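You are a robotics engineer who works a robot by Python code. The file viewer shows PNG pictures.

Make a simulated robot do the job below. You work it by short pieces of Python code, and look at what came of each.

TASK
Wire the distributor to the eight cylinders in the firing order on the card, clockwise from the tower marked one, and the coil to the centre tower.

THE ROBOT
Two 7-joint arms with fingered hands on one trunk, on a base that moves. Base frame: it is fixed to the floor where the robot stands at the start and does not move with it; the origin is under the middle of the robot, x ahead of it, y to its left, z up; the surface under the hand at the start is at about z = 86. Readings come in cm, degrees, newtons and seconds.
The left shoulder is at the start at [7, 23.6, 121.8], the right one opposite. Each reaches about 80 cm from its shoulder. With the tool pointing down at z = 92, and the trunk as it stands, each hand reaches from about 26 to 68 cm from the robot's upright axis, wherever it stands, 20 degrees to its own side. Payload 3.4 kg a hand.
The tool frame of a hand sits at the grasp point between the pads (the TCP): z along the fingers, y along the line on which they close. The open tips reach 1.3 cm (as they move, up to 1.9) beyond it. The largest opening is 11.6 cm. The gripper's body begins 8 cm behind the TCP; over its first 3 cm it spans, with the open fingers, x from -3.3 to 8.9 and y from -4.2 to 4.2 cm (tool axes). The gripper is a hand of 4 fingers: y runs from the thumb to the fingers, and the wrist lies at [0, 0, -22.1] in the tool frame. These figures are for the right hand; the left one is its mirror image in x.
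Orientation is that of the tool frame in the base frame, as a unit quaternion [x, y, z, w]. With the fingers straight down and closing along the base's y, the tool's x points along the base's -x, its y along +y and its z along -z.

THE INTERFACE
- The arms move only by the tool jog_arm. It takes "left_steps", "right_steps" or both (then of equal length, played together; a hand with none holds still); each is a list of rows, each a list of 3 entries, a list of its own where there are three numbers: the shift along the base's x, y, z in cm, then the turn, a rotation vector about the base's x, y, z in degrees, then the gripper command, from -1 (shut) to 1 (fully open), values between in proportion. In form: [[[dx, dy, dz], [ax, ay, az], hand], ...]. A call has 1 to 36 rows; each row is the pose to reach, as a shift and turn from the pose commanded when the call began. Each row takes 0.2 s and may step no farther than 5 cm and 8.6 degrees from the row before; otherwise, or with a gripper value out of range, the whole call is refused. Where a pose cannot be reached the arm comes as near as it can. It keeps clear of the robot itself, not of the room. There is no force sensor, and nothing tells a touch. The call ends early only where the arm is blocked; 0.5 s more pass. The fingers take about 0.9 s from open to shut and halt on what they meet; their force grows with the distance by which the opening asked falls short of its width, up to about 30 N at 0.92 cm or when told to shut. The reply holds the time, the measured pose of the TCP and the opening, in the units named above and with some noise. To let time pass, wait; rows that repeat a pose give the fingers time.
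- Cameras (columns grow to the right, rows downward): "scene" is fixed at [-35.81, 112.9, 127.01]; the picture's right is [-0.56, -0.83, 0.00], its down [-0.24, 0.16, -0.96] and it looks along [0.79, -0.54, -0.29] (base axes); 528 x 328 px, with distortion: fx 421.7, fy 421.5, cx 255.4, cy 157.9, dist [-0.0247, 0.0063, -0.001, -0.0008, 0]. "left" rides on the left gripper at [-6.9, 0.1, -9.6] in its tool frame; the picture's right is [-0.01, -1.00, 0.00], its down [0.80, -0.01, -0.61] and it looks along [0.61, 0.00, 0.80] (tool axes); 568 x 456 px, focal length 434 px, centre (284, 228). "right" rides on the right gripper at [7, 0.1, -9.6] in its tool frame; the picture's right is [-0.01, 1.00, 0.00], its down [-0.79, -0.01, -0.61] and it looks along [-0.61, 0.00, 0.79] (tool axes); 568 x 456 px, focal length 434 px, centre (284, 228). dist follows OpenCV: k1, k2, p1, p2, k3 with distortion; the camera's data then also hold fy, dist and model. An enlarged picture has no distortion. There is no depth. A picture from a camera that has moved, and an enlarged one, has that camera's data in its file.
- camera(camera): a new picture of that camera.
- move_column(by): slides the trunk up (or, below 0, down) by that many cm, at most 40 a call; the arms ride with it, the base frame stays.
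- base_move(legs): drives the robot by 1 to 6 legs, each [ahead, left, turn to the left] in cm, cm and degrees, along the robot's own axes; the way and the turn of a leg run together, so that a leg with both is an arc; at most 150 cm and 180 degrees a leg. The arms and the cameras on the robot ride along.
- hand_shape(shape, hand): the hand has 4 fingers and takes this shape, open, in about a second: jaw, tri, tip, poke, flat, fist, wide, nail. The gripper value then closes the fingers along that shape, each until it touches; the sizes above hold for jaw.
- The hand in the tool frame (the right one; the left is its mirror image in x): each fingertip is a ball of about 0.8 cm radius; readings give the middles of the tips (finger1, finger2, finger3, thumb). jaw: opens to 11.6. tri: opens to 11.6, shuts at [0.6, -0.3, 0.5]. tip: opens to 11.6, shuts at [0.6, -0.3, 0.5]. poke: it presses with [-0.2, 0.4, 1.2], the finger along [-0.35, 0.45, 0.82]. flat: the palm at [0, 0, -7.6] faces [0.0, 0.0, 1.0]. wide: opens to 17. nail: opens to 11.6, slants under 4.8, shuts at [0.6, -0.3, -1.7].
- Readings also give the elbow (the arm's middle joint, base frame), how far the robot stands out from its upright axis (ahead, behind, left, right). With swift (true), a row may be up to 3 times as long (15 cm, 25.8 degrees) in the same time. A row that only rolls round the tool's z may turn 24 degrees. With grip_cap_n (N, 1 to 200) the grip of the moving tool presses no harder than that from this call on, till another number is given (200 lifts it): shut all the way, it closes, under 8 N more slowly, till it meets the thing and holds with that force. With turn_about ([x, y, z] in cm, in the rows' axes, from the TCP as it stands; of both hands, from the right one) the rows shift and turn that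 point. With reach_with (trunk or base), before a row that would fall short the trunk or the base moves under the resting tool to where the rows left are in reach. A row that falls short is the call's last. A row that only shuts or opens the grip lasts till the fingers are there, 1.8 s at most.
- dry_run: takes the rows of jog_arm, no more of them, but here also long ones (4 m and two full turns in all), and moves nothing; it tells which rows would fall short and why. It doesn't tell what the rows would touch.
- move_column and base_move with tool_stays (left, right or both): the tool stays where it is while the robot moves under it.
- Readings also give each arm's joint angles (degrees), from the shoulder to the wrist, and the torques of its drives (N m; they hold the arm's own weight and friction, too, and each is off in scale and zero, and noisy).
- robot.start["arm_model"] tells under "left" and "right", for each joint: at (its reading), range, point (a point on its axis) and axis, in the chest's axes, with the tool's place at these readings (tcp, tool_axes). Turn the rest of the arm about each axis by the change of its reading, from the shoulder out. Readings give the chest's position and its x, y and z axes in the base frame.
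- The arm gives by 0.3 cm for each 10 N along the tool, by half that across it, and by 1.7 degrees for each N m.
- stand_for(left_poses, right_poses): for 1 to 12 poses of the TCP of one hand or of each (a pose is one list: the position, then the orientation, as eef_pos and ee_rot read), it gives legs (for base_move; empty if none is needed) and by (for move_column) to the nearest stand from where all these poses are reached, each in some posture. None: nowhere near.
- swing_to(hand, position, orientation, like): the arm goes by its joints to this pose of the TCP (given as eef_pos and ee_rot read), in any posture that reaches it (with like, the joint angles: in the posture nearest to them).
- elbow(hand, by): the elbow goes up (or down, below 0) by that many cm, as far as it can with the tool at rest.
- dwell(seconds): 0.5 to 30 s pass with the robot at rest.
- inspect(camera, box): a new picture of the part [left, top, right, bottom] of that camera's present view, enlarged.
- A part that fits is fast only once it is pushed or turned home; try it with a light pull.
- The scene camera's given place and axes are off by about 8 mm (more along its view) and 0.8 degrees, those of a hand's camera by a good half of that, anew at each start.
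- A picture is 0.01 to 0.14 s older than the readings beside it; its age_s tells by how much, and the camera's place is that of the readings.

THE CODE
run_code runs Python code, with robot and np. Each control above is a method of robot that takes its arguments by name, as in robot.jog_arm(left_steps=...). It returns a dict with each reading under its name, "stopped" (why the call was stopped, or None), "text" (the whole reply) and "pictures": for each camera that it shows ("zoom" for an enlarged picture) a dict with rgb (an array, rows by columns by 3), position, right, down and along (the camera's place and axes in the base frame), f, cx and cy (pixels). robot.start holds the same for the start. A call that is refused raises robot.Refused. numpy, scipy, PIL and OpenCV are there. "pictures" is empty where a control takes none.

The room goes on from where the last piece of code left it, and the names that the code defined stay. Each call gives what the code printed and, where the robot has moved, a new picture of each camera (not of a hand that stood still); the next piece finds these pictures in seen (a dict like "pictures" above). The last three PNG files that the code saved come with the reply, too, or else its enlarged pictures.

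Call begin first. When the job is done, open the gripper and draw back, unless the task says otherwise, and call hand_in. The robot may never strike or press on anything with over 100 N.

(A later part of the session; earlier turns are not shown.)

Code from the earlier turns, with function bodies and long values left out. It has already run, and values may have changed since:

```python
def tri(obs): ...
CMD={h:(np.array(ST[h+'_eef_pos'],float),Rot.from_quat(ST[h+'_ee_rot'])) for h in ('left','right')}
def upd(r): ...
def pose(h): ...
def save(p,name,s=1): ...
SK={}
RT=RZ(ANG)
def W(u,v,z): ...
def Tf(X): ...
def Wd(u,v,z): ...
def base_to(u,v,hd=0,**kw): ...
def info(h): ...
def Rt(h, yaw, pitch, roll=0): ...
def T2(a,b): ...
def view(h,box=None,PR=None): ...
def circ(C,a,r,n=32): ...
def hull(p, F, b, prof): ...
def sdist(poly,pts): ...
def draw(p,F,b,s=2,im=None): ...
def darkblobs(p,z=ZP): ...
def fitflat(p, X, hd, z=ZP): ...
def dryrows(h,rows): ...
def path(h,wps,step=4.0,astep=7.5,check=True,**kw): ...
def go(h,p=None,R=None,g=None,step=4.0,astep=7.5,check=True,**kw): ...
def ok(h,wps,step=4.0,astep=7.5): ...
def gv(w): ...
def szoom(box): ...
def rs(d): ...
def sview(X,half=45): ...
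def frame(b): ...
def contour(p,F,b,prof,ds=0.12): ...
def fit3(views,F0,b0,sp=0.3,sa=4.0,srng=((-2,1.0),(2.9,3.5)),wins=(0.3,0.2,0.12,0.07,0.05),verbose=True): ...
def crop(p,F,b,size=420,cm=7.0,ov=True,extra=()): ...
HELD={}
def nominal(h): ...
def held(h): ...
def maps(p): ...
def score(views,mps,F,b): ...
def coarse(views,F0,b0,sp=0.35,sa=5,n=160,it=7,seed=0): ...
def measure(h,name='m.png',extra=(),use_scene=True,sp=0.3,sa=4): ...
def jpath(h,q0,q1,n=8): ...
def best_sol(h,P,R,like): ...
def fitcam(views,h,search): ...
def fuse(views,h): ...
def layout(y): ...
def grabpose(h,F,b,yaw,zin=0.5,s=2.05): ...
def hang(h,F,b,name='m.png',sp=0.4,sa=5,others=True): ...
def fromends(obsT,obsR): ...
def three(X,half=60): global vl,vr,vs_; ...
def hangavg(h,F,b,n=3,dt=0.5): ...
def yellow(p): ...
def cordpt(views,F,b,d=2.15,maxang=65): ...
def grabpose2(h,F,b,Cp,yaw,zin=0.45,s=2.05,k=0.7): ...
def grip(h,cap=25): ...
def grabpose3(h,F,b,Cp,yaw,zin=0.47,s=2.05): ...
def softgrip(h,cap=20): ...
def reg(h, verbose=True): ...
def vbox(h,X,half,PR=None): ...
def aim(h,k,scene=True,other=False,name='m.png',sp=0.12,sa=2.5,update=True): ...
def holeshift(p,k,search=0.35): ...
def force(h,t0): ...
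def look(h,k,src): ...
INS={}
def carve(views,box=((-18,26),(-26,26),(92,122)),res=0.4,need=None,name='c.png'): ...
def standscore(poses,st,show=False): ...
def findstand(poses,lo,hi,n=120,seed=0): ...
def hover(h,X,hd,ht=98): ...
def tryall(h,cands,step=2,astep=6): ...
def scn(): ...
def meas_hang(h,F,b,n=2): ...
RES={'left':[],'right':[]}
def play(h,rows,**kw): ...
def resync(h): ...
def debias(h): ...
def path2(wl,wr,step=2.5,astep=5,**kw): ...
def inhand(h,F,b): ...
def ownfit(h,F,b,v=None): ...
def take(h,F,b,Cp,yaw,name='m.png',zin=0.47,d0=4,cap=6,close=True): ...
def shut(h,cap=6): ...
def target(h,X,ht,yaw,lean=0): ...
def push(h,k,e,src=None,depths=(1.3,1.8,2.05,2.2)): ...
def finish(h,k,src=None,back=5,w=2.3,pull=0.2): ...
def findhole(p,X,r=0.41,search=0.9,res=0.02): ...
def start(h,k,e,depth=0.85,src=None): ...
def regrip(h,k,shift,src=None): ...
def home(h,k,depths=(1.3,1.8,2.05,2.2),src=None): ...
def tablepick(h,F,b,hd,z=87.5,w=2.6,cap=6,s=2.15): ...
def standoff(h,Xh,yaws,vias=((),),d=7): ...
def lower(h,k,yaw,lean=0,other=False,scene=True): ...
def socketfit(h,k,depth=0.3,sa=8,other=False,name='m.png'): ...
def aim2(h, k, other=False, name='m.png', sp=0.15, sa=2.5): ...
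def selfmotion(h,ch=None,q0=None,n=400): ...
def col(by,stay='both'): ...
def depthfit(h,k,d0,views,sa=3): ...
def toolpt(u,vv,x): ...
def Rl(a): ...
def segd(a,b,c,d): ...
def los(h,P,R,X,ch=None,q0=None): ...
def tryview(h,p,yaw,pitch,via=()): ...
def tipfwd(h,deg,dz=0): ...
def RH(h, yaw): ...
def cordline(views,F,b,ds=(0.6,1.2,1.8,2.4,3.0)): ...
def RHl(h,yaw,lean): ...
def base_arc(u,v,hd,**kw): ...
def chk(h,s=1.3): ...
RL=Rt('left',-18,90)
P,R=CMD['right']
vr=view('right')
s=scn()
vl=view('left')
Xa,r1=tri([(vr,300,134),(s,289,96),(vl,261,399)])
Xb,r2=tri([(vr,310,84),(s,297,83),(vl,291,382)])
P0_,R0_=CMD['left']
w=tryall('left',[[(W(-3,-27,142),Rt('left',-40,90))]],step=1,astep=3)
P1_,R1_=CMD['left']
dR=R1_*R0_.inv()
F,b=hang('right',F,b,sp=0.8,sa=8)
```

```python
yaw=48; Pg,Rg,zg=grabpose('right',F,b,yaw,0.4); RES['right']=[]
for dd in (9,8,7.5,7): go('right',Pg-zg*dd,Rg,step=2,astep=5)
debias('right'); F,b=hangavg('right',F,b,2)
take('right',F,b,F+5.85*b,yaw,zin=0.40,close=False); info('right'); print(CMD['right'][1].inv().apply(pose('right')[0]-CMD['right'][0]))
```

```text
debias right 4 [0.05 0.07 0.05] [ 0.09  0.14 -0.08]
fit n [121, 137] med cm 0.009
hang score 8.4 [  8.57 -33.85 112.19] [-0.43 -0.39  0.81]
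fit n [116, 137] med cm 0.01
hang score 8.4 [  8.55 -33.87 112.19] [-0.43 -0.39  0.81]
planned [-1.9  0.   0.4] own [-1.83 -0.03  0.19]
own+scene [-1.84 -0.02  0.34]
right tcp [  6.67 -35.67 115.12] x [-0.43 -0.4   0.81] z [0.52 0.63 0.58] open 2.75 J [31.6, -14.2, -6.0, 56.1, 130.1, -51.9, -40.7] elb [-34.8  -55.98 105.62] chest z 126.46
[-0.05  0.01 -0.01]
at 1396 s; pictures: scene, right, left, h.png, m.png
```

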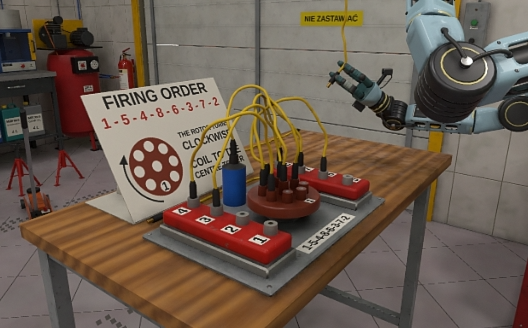

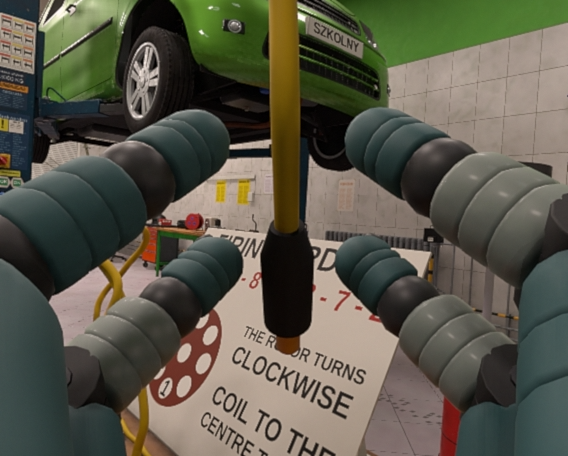

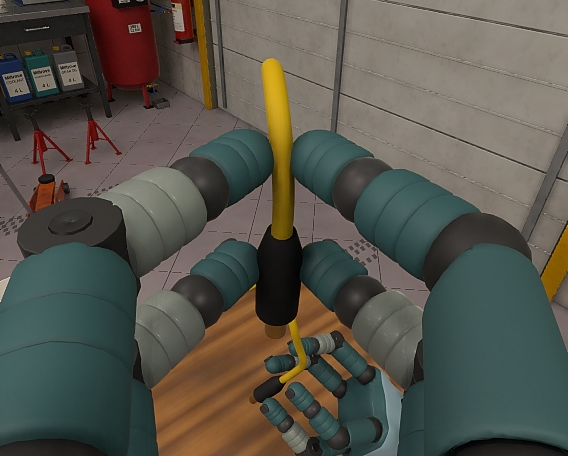

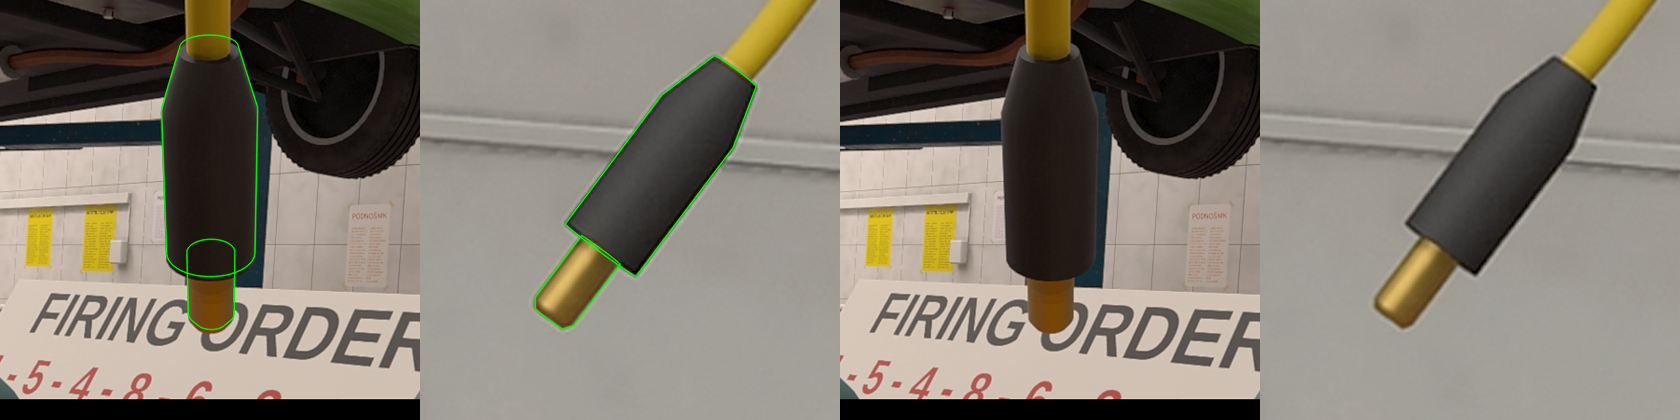

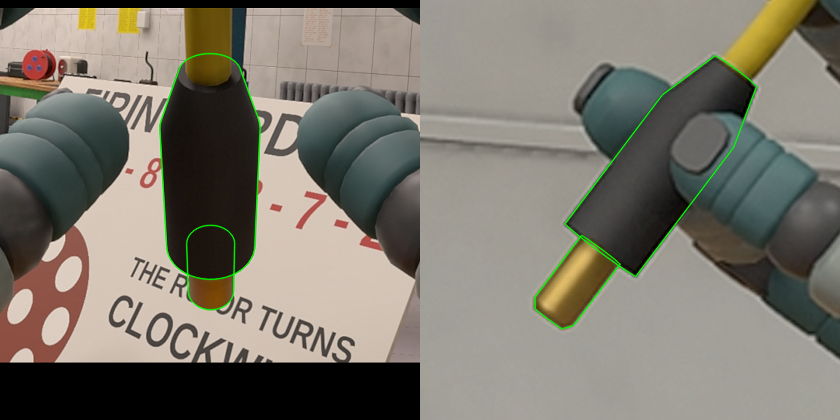

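```python
P,R=CMD['right']; Fh,bh=held('right'); P2,R2=tipfwd('right',-2,dz=-0.08); go('right',P2,R2,check=False); P,R=CMD['right']; HELD['right']=(R.inv().apply(Fh-P),R.inv().apply(bh))
a,im=shut('right'); save(np.hstack(im),'m.png'); chk('right',2.05)
```

```text
gap plug 2.56 gap cord 1.86 mid -0.16
after [-1.92 -0.08  0.62] [1.   0.05 0.06]
own [-1.99 -0.09  0.53] [1.   0.05 0.06]
gap plug 2.56 gap cord 1.86 mid -0.16
at 1399 s; pictures: scene, right, m.png
```

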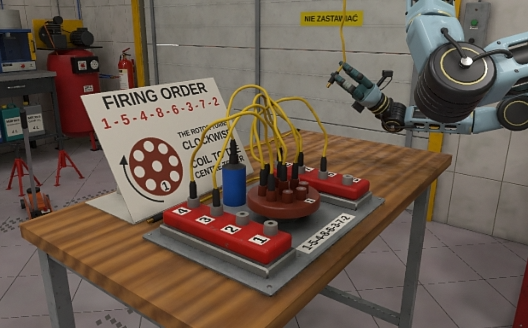

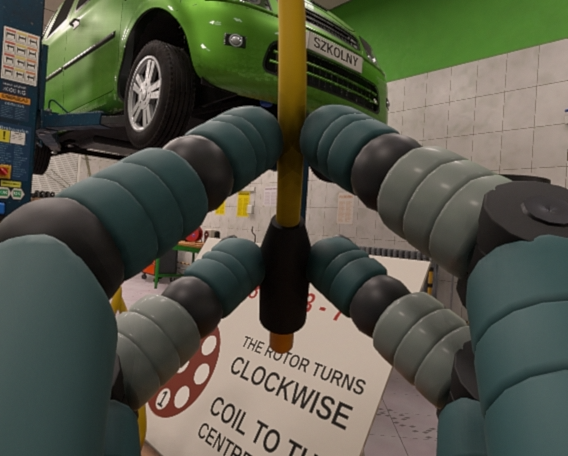

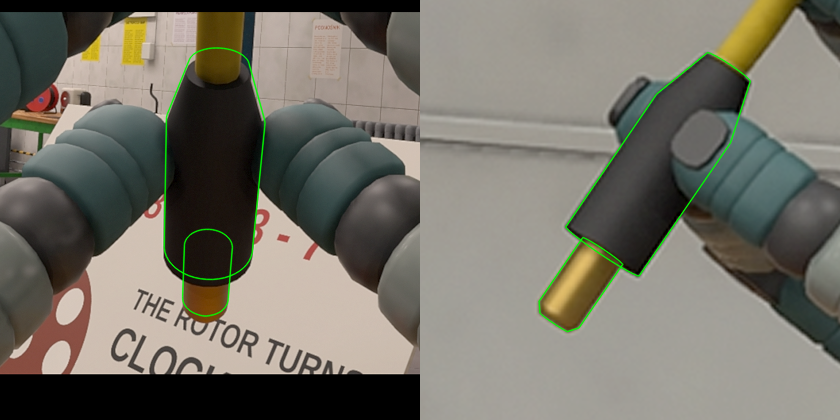

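```python
go('right',g=gv(2.6)); P2,R2=tipfwd('right',2,dz=0.17); go('right',P2,R2,check=False); upd(robot.dwell(seconds=4)); P,R=CMD['right']; HELD['right']=(R.inv().apply(Fh-P),R.inv().apply(bh))
F1,b1,v=ownfit('right',Fh,bh); print('own',inhand('right',F1,b1))
a,im=shut('right'); save(np.hstack(im),'m.png'); chk('right',2.05)
```

```text
own (array([-1.86,  0.01,  0.05]), array([ 1.  ,  0.  , -0.01]))
gap plug 2.56 gap cord 1.92 mid -0.13
after [-1.94 -0.08  0.37] [1.   0.06 0.06]
own [-2.   -0.11  0.22] [1.   0.05 0.06]
gap plug 2.56 gap cord 1.92 mid -0.13
at 1407 s; pictures: scene, m.png
```

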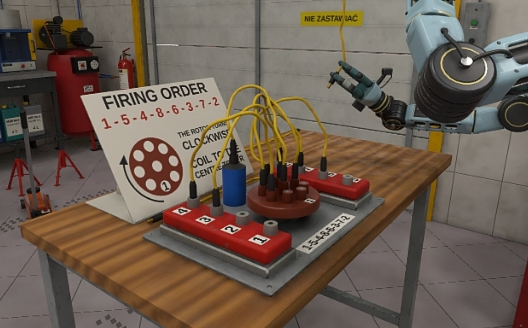

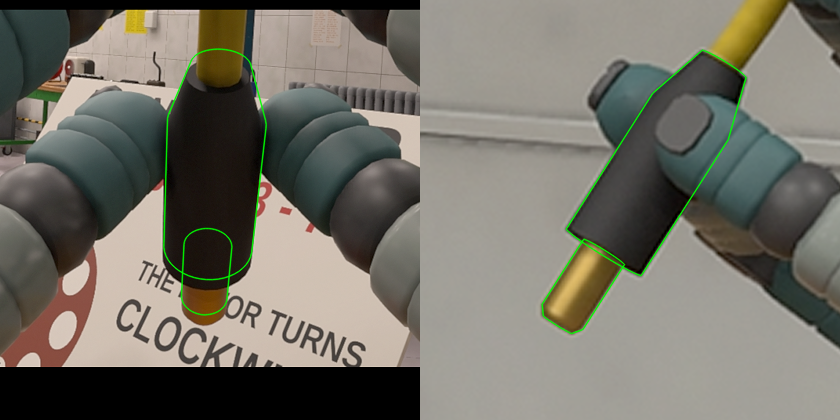

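```python
wl=[(W(-1,-24,134),RH('left',-20)),(W(0,-20,128),RH('left',-5))]
wr=[(W(2,-37,116),Rt('right',35,105)),(W(-6,-37,118),Rt('right',18,91))]
path2(wl,wr,step=1.0,astep=2.5); chk('left',2.05); chk('right',2.05); info('left'); info('right')
base_to(-60,2,-10); info('left'); info('right'); chk('left',2.05); chk('right',2.05); save(scn(),'m.png')
```

```text
own [1.82 0.03 0.33] [-1.   -0.05 -0.04]
gap plug 2.54 gap cord 2.01 mid 0.09
own [-2.03 -0.11  0.17] [0.99 0.06 0.08]
gap plug 2.53 gap cord 1.92 mid -0.12
left tcp [ -0.05 -19.84 127.99] x [ 0.05 -0.   -1.  ] z [ 1.   -0.09  0.05] open 0.3 J [29.0, 43.2, -22.8, 134.8, -1.9, -61.2, 138.6] elb [-37.07   2.19 109.64] chest z 126.53
right tcp [ -6.05 -37.   118.01] x [-0.02 -0.    1.  ] z [0.95 0.31 0.02] open 0.07 J [36.4, 22.6, -62.3, 125.8, 150.7, 63.5, -28.7] elb [-35.16 -71.1  106.2 ] chest z 126.53
base [-59.7    2.04] -10.1
left tcp [ -0.05  12.43 128.02] x [ 0.04 -0.01 -1.  ] z [ 0.97 -0.23  0.05] open 0.3 J [29.0, 43.2, -22.7, 134.8, -1.9, -61.2, 138.6] elb [-33.41  39.64 109.78] chest z 126.43
right tcp [ -8.56  -3.51 117.95] x [-0.02 -0.    1.  ] z [0.99 0.17 0.02] open 0.07 J [36.4, 22.7, -62.3, 125.9, 150.7, 63.5, -28.7] elb [-42.18 -33.34 106.08] chest z 126.43
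own [1.84 0.03 0.37] [-1.   -0.05 -0.03]
gap plug 2.54 gap cord 2.01 mid 0.09
own [-2.02 -0.11  0.16] [0.99 0.06 0.09]
gap plug 2.53 gap cord 1.92 mid -0.12
at 1417 s; pictures: scene, right, left, m.png
```

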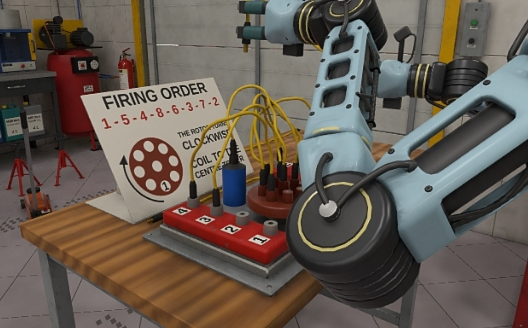

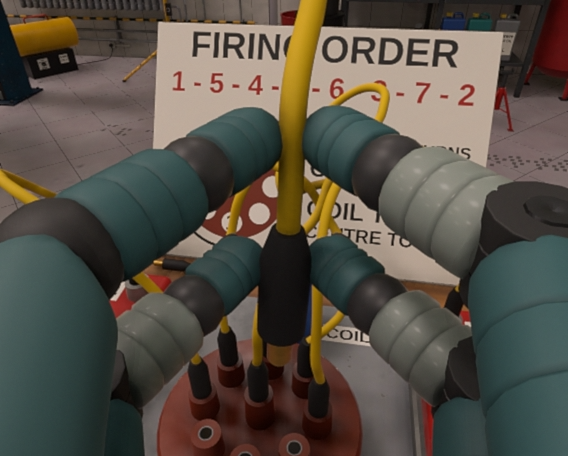

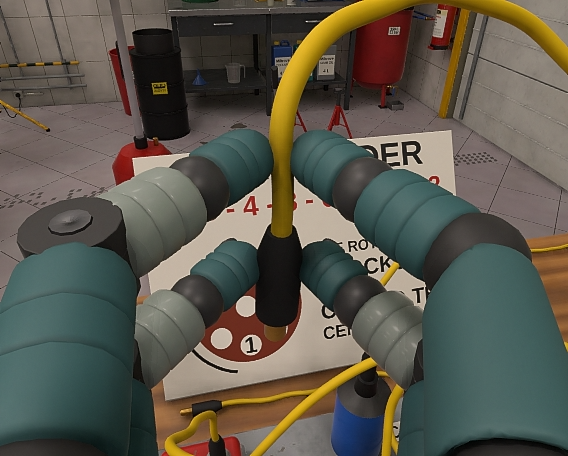

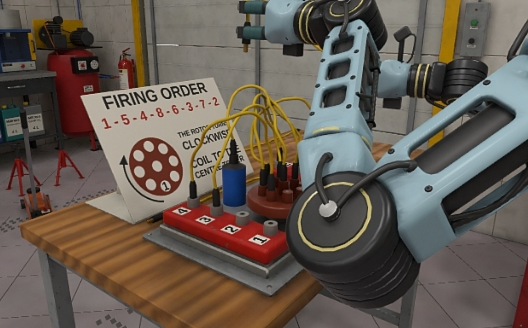

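```python
Pt,Rtg=target('right',SK['SE'],3,8,2); print(Tf(Pt),RT.inv().apply(Rtg.apply([0,0,1])))
wr=[(Pt+Wd(-4,0,4),Rtg),(Pt,Rtg)]; print(ok('right',wr+[(Pt-[0,0,5.4],Rtg)],step=2))
wl=[(W(-0.5,11,124),Rt('left',-10,90)),(W(-1,10,121),Rt('left',-8,90))]
path2(wl,wr,step=1.0,astep=2.5); upd(robot.elbow(hand='left',by=-5)); info('left'); chk('left',2.05); grip('right',6); e,F,b=aim('right','SE',sp=0.2,sa=4); info('right')
```

```text
[ -2.79  -3.15 103.29] [0.99 0.14 0.02]
(True, 'every row is in reach')
left tcp [ -1.22   9.72 120.9 ] x [-0.  0. -1.] z [ 0.99 -0.14 -0.  ] open 0.3 J [12.9, 18.1, -21.2, 133.4, -21.6, -58.9, 124.0] elb [-38.93  29.88 101.22] chest z 126.43
own [1.9  0.03 0.46] [-1.   -0.04  0.  ]
gap plug 2.54 gap cord 2.01 mid 0.09
gap plug 2.53 gap cord 1.92 mid -0.12
right reg ['SE', 'S'] [-0.   -0.21  0.02] [-0.04 -0.02  0.02] res 0.4
right SE score 7.6 tip-hole [-0.36 -0.25  3.  ] tilt [4.25 0.71] inhand [-1.96  0.11  0.11]
right tcp [ -2.83  -3.29 103.4 ] x [-0.03  0.06  1.  ] z [0.99 0.14 0.02] open 0.07 J [30.5, 17.7, -67.3, 96.6, 125.6, 47.1, -6.3] elb [-43.89 -30.49 103.75] chest z 126.41
at 1423 s; pictures: scene, right, left, m.png
```

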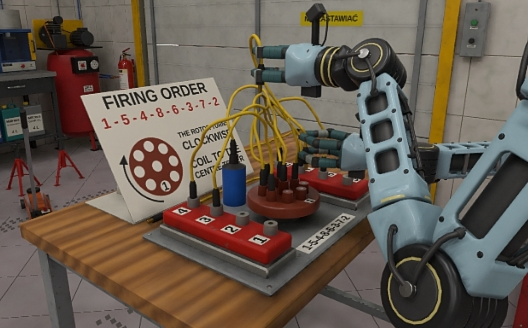

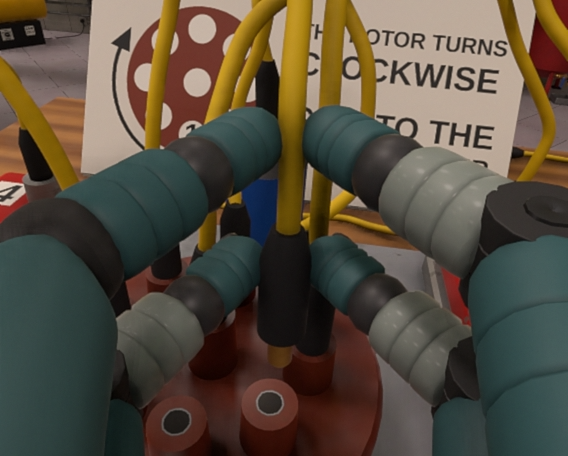

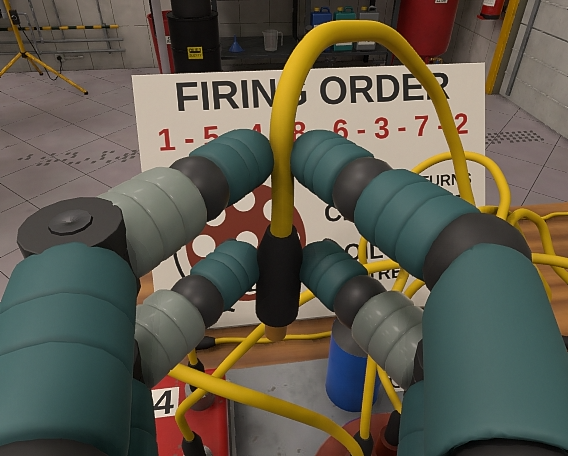

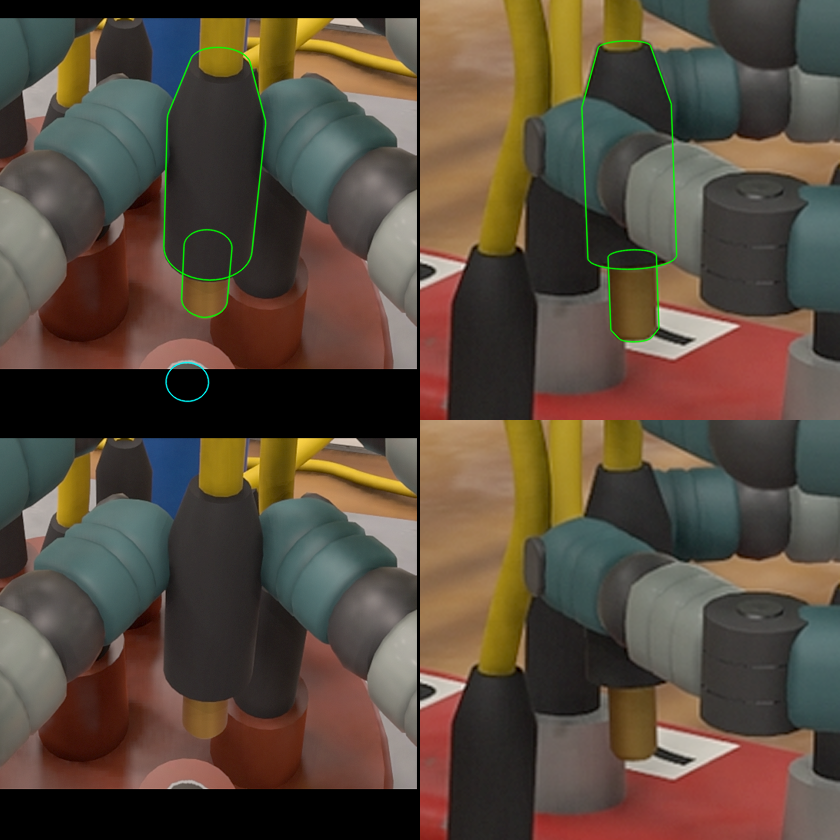

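```python
go('left',W(-1.5,10,120),step=1); e,F,b=lower('right','SE',8,2); info('right')
```

```text
right reg ['SE', 'S'] [ 0.05 -0.22  0.02] [-0.03 -0.03  0.03] res 0.4
right SE score 6.8 tip-hole [ 0.08 -0.01  1.25] tilt [1.35 0.35] inhand [-2.01  0.12  0.15]
right reg: none
right SE score 6.5 tip-hole [-0.13  0.22  0.45] tilt [2.31 0.04] inhand [-1.89 -0.09  0.07]
right tcp [ -2.73  -3.17 100.75] x [-0.06  0.05  1.  ] z [0.99 0.14 0.05] open 0.07 J [28.8, 15.8, -68.1, 90.1, 115.8, 45.5, 3.1] elb [-44.11 -29.32 103.12] chest z 126.41
at 1425 s; pictures: scene, right, left, m.png
```

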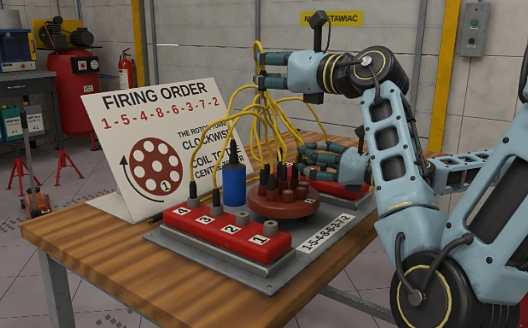

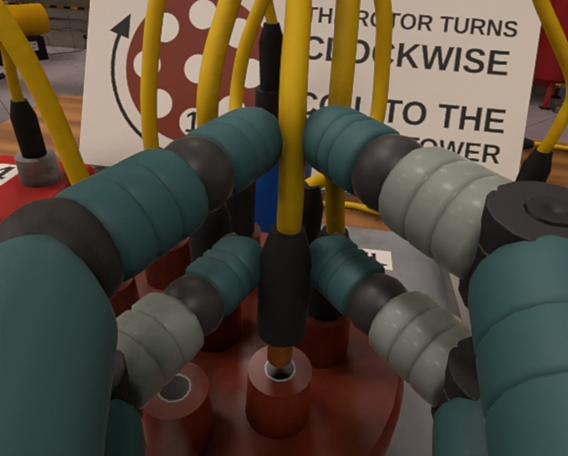

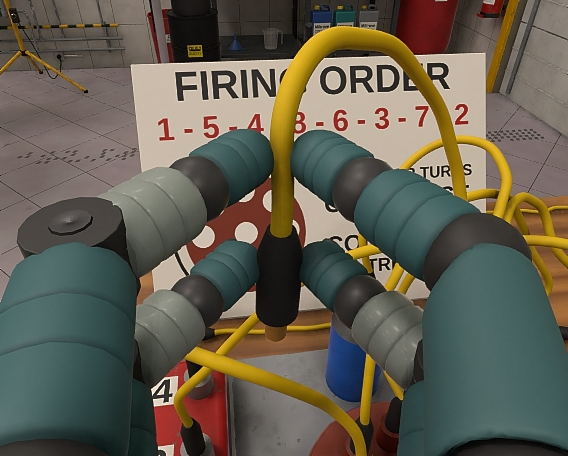

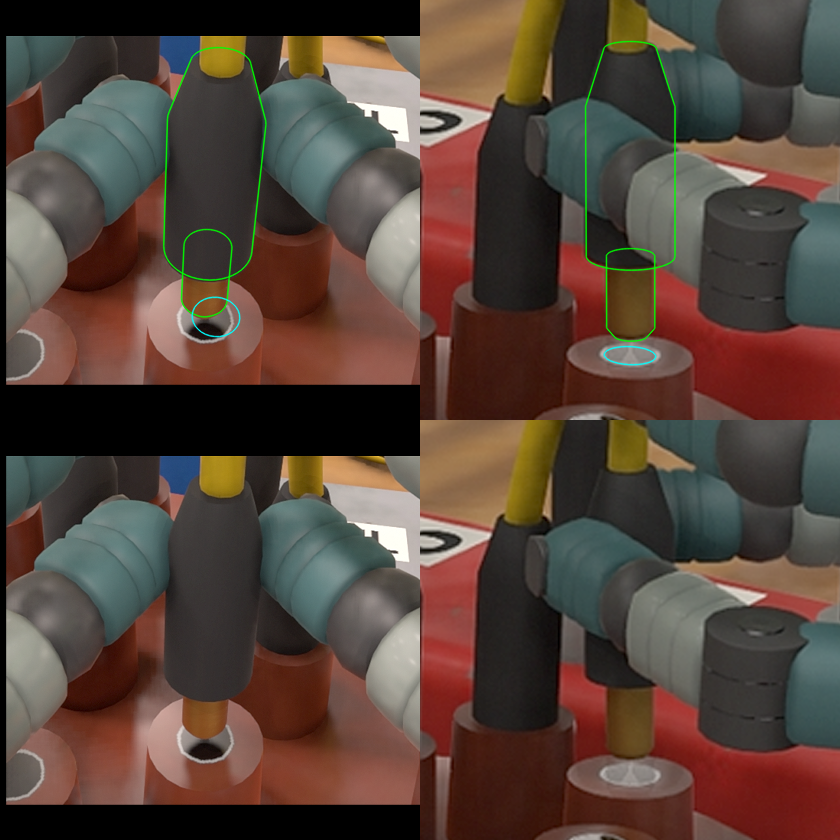

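```python
ims=start('right','SE',np.array([0,0.02,0.4]),0.95); save(np.hstack(ims),'m.png'); grip('right',6)
```

```text
0.45 [ 0.11 -0.15  0.08] [-0.1 -0.1  3. ]
0.95 [ 0.13 -0.12  0.27] [0.6 0.2 5.7]
gap plug 2.53 gap cord 1.92 mid -0.12
at 1428 s; pictures: scene, right, left, m.png
```

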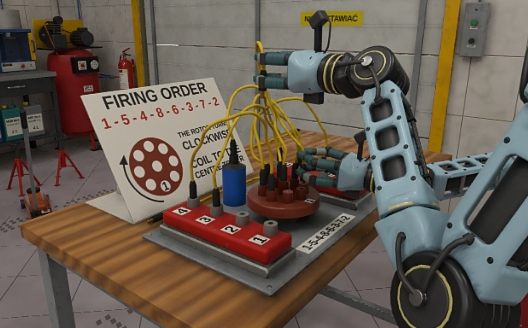

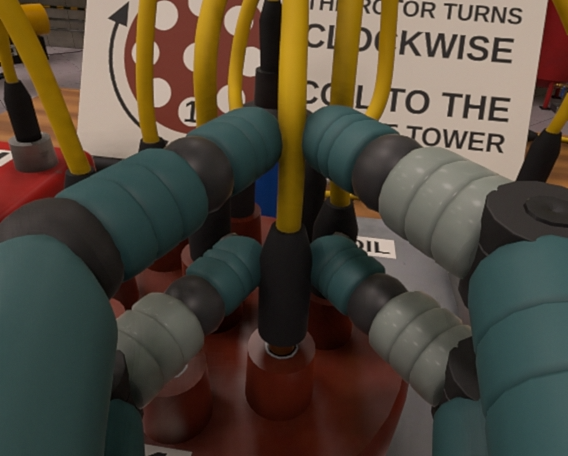

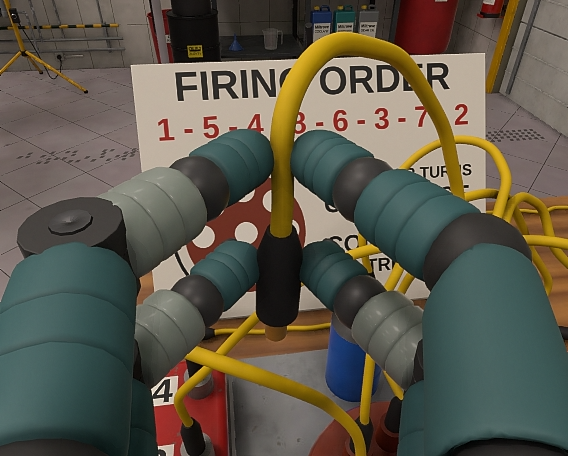

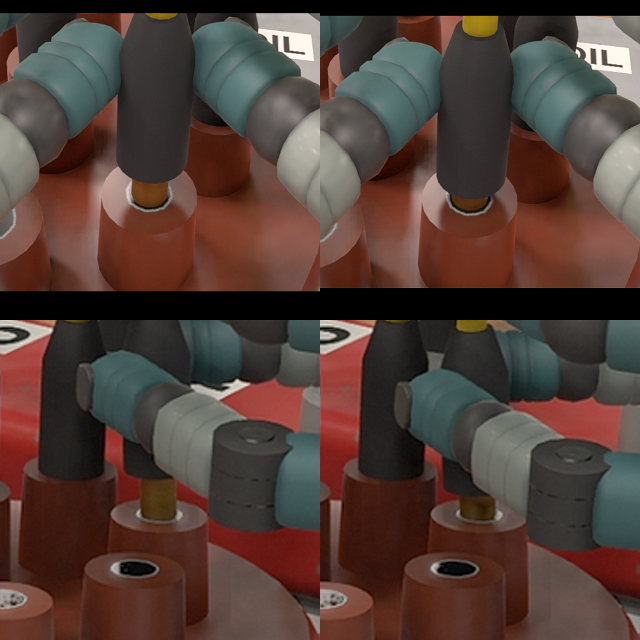

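```python
P0,R0=INS['right']; go('right',P0-[0,0,1.05],R0,check=False); print(force('right',INS['rightt0']).round(1))
ims=regrip('right','SE',-0.35); go('right',CMD['right'][0]-[0,0,0.12],check=False); print(force('right',INS['rightt0']).round(1)); save(np.hstack(ims),'m.png')
```

```text
[-0.6 -0.1  7.1]
gap plug 2.65 gap cord 1.87 mid -0.06
[-1.  -0.1  3.4]
at 1432 s; pictures: scene, right, m.png
```

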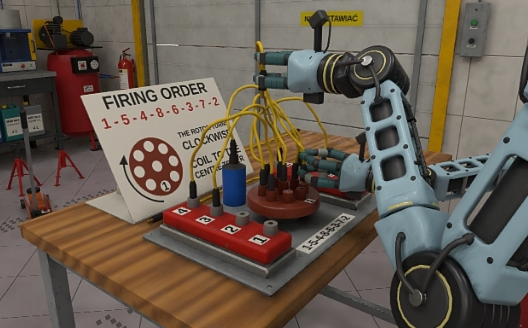

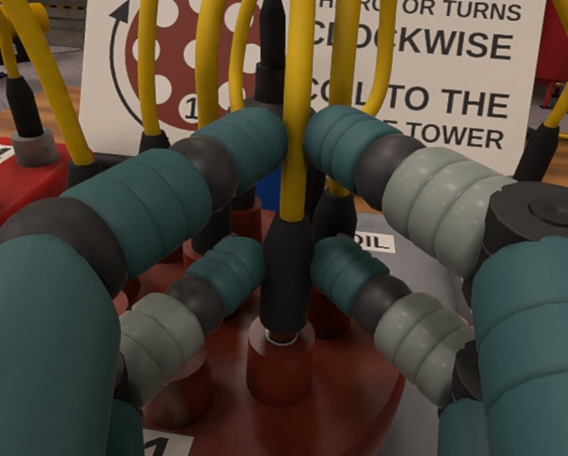

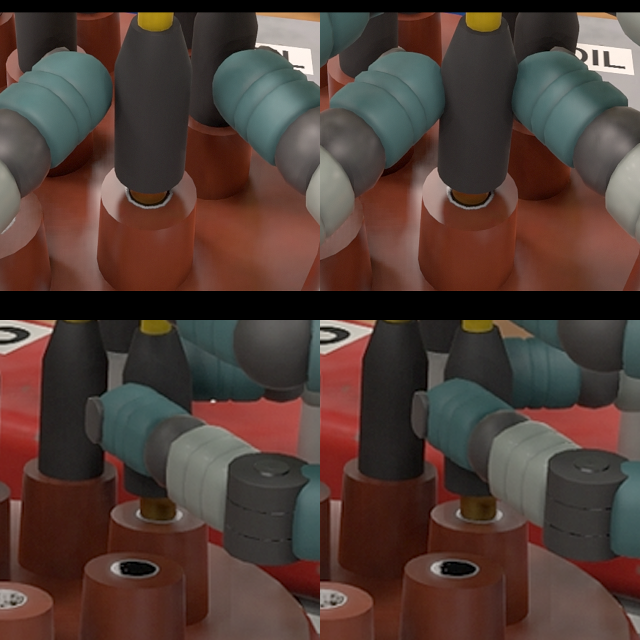

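```python
home('right','SE',depths=(1.45,1.9,2.2,2.38))
```

```text
1.45 [-0.03 -0.12  0.41] [-1.   0.4  9.5]
1.9 [ 0.   -0.17  0.69] [ 3.1  1.7 15.1]
2.2 [-0.01 -0.23  0.56] [ 1.5  1.  13.2]
2.38 [-0.04 -0.22  0.72] [ 0.5  1.6 15.9]
at 1436 s; pictures: scene, right, left, m.png
```

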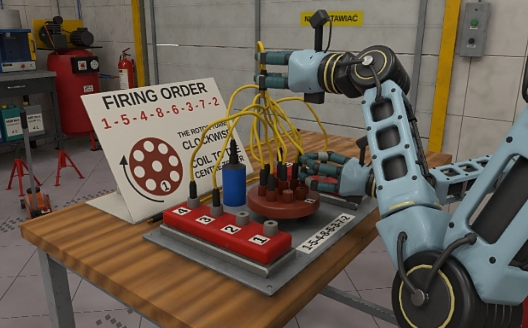

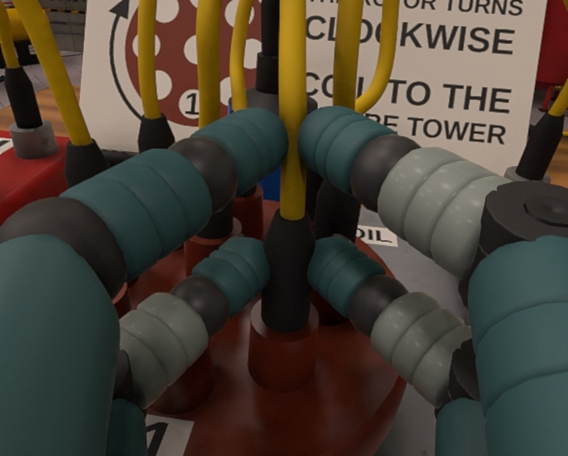

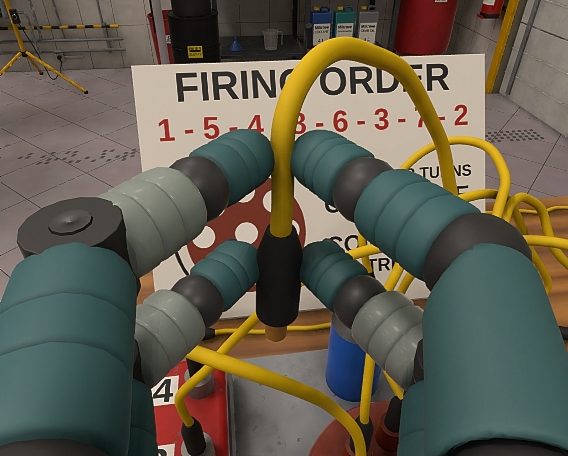

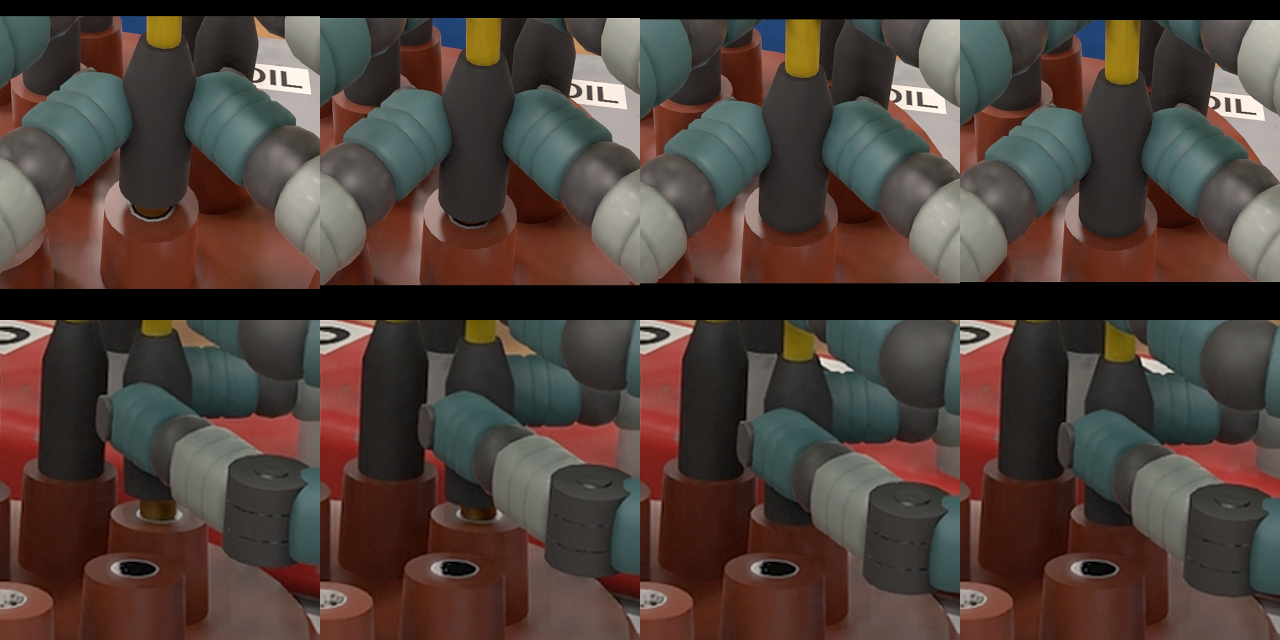

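```python
finish('right','SE',back=6,w=2.2)
w=tryall('right',[[(W(-12,-5,102),Rt('right',12,90)),(W(-14,-4,104),Rt('right',50,92),1)]],step=2); path('right',w,step=2); info('right')
F1,b1,v=ownfit('left',*held('left')); P,R=CMD['left']; HELD['left']=(R.inv().apply(F1-P),R.inv().apply(b1))
Pt,Rtg=target('left',SK['c2'],3,-42,1); print(Tf(Pt),RT.inv().apply(Rtg.apply([0,0,1])))
wl=[(W(-5,14,116),Rt('left',-25,90)),(Pt+Wd(-3,1.5,4),Rtg),(Pt,Rtg)]; print(ok('left',wl+[(Pt-[0,0,5.3],Rtg)],step=2))
path('left',wl,step=0.8,astep=2); chk('left',2.05); e,F,b=aim('left','c2',other=True,scene=False,sp=0.25,sa=5); info('left')
```

```text
relaxed [1.9 1.7 5.9]
pull [-0.06 -0.04 -0.06] [-0.3  1.4 -2.2]
0 every row is in reach
right tcp [-14.01  -4.16 104.02] x [-0.02 -0.03  1.  ] z [0.64 0.76 0.04] open 11.47 J [40.1, 50.0, -78.3, 112.9, 66.0, 15.2, 74.4] elb [-47.45 -43.44 111.67] chest z 126.44
[ -0.77  15.47 102.18] [ 0.74 -0.67 -0.05]
(True, 'every row is in reach')
own [1.8  0.02 0.31] [-1.   -0.05 -0.01]
gap plug 2.54 gap cord 2.01 mid 0.09
left reg ['c2'] [-0.11 -0.12 -0.01] [-0.02  0.01 -0.  ] res 0.2
right reg ['S', 'SW', 'c1'] [ 0.   -0.12  0.05] [ 0.03  0.01 -0.02] res 0.6
left c2 score 8.1 tip-hole [-0.08 -0.1   2.82] tilt [ 1.47 -2.5 ] inhand [ 2.   -0.14  0.46]
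left tcp [ -0.95  15.27 102.21] x [-0.06  0.01 -1.  ] z [ 0.74 -0.67 -0.05] open 0.3 J [-2.1, 56.5, -21.9, 106.3, 12.5, 9.3, 129.4] elb [-42.82  45.79 110.56] chest z 126.59
at 1451 s; pictures: scene, right, left, f.png, m.png
```

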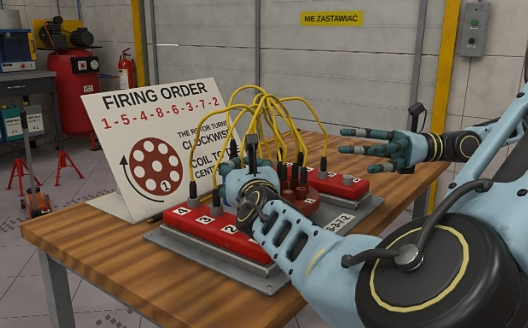

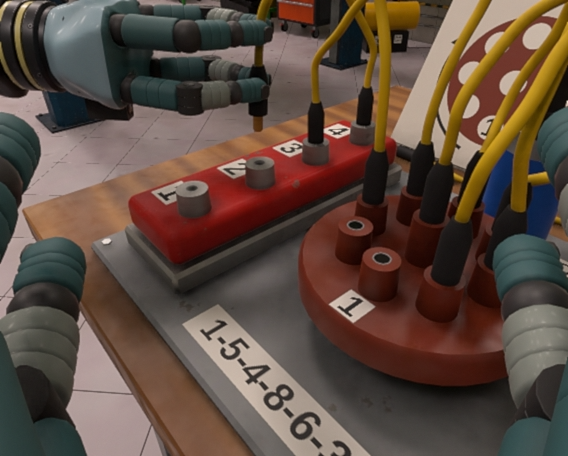

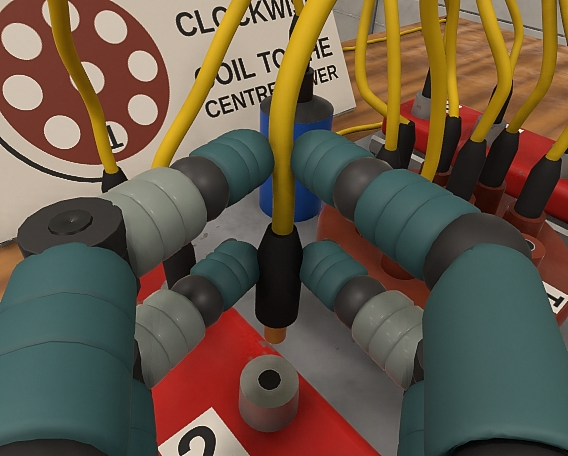

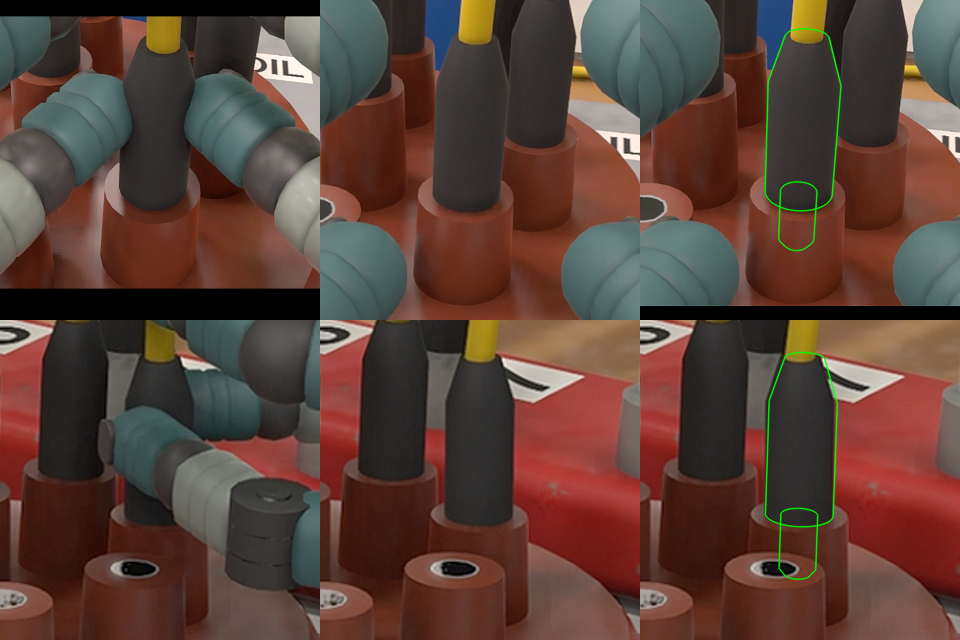

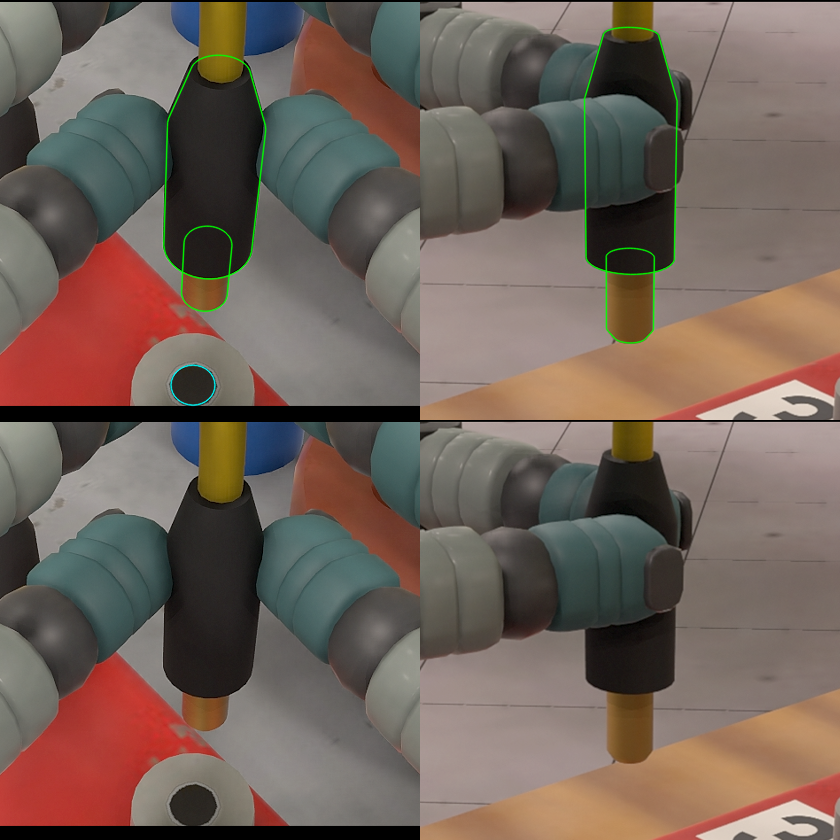

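```python
e,F,b=lower('left','c2',-42,0,other=True,scene=False); info('left')
```

```text
left reg ['S', 'c2'] [-0.16 -0.12  0.03] [-0.13  0.01  0.11] res 0.6
right reg ['S', 'SW', 'c1'] [ 0.01 -0.13  0.06] [ 0.02  0.   -0.  ] res 0.5
left c2 score 6.7 tip-hole [-0.07  0.01  1.38] tilt [0.39 0.12] inhand [ 1.93 -0.17  0.42]
left reg ['S'] [-0.08 -0.03  0.03] [-0.02  0.01 -0.03] res 0.1
right reg ['S', 'SW'] [ 0.07 -0.08  0.  ] [-0.01 -0.02 -0.03] res 0.1
left c2 score 8.6 tip-hole [0.14 0.04 0.22] tilt [-0.36 -0.49] inhand [ 2.05 -0.08  0.5 ]
left tcp [-0.92 15.7  99.53] x [-0.04 -0.03 -1.  ] z [ 0.74 -0.67 -0.  ] open 0.3 J [-2.4, 51.9, -22.9, 100.1, 11.5, 16.1, 126.9] elb [-43.24  44.36 108.77] chest z 126.59
at 1452 s; pictures: scene, left, m.png
```

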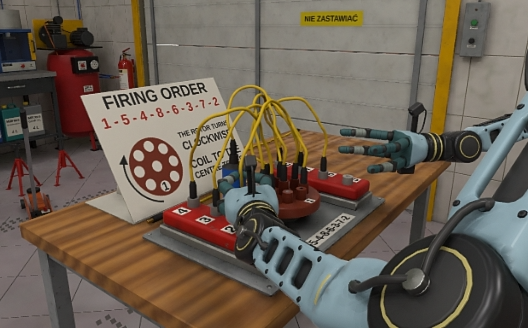

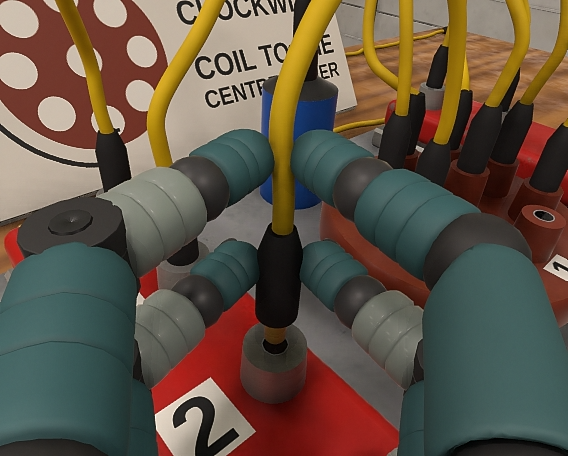

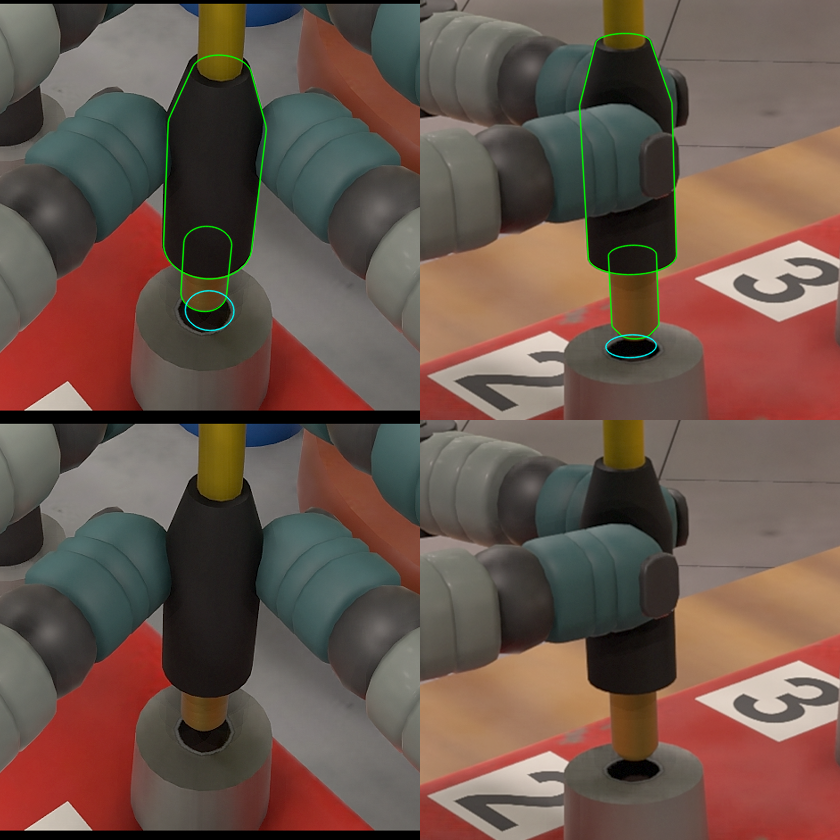

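```python
push('left','c2',np.array([0.04,-0.02,0.27]),src=('left','right'))
```

```text
0.45 [-0.18 -0.25  0.11] [-2.7  1.6  2.4]
1.3 [-0.11 -0.36  0.27] [ 0.5 -0.2  8.9]
1.8 [-0.16 -0.27  0.64] [-0.3  2.3 16.4]
2.05 [-0.2  -0.25  0.49] [-0.7  0.6 13.5]
2.2 [-0.23 -0.24  0.62] [-1.4  2.7 16.7]
at 1457 s; pictures: scene, left, m.png
```

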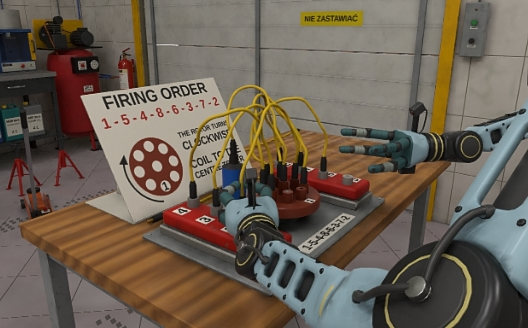

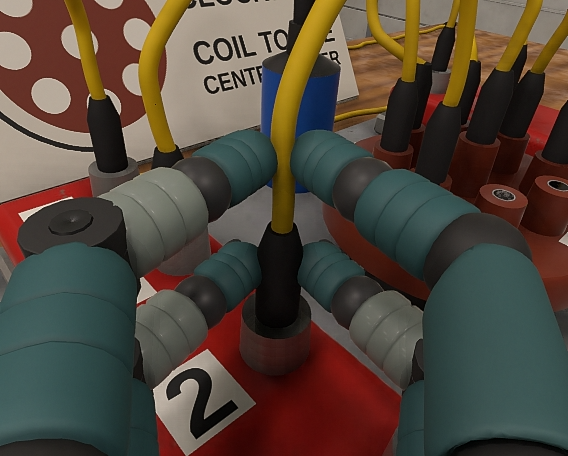

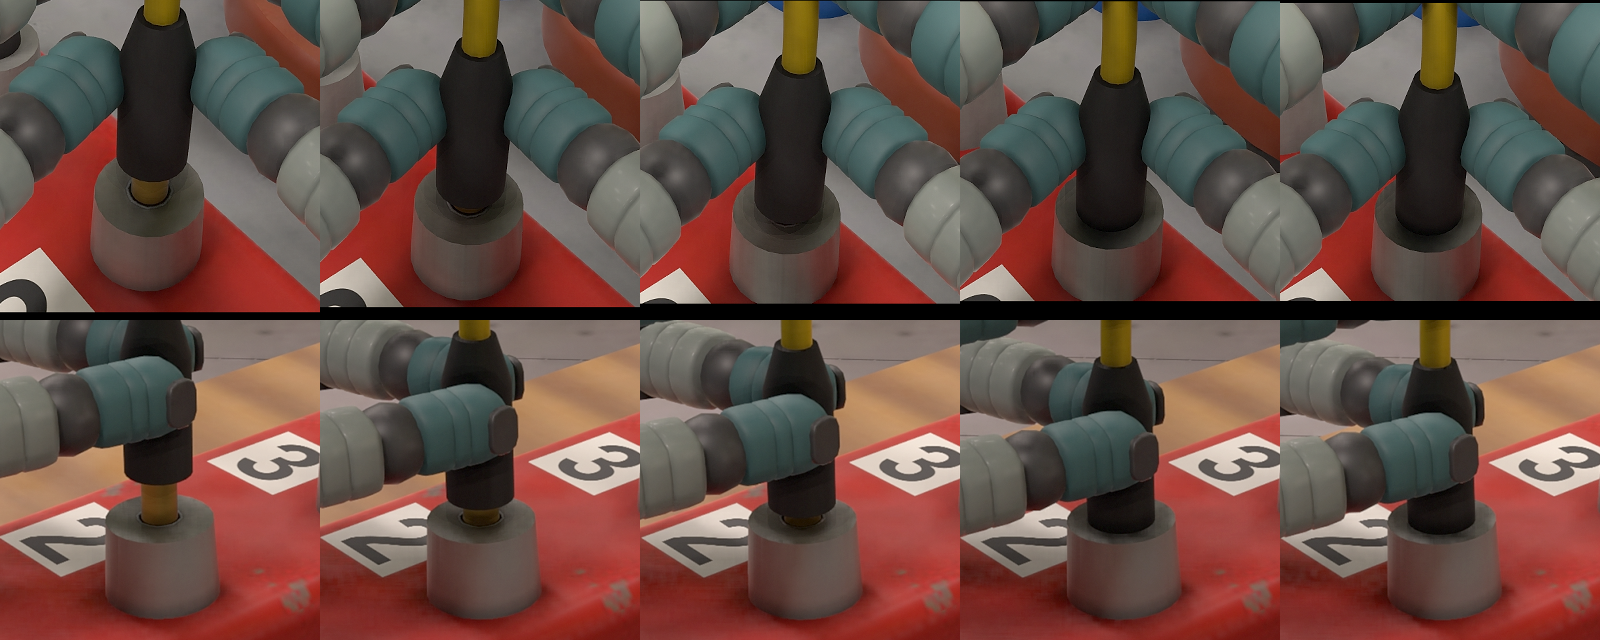

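```python
finish('left','c2',src=('left','right'),back=6,w=2.4)
w=tryall('left',[[(W(-8,20,104),Rt('left',-35,90)),(W(-8,17,112),Rt('left',-20,90),gv(4))]],step=2); path('left',w,step=2); info('left')
w=tryall('right',[[(W(-14,-6,108),Rt('right',12,96))]],step=2); path('right',w,step=2); info('right')
poses=[('right','I',W(43.3,-66,87.5),Rt('right',90,0)),('right','Iup',W(43.3,-66,98),Rt('right',90,0)),('right','lift',W(30,-62,120),Rt('right',85,55))]
best=findstand(poses,[-42,-58,120,10],[-35,-38,132,85])
```

```text
relaxed [ 0.7 -0.5  3.5]
pull [-0.12 -0.17 -0.19] [-1.3 -0.4 -4.3]
0 every row is in reach
left tcp [ -8.19  16.93 112.01] x [-0.01  0.   -1.  ] z [ 0.94 -0.34 -0.01] open 3.92 J [-27.4, 25.5, 3.9, 142.1, 2.4, -23.5, 112.2] elb [-55.25  37.38 103.53] chest z 126.6
0 every row is in reach
right tcp [-13.92  -6.09 107.89] x [-0.1  -0.02  0.99] z [0.97 0.21 0.1 ] open 11.47 J [20.4, 35.5, -68.9, 124.8, 119.6, 51.7, -4.1] elb [-50.24 -36.99 104.52] chest z 126.51
[-35. -49. 123.  58.] 3.9
   right I [ 14.  74. -11.  31.  79. -79.   4.] 0.0 6 [ 13.51 -65.5  116.09]
   right Iup [-18.  82.  27.  45.  78. -91.  10.] 0.0 20 [ 12.92 -68.58 120.14]
   right lift [ -42.   56.  101.   82.  108. -112.   36.] 0.0 3 [  4.71 -76.2  113.93]
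at 1467 s; pictures: scene, right, left, f.png
```

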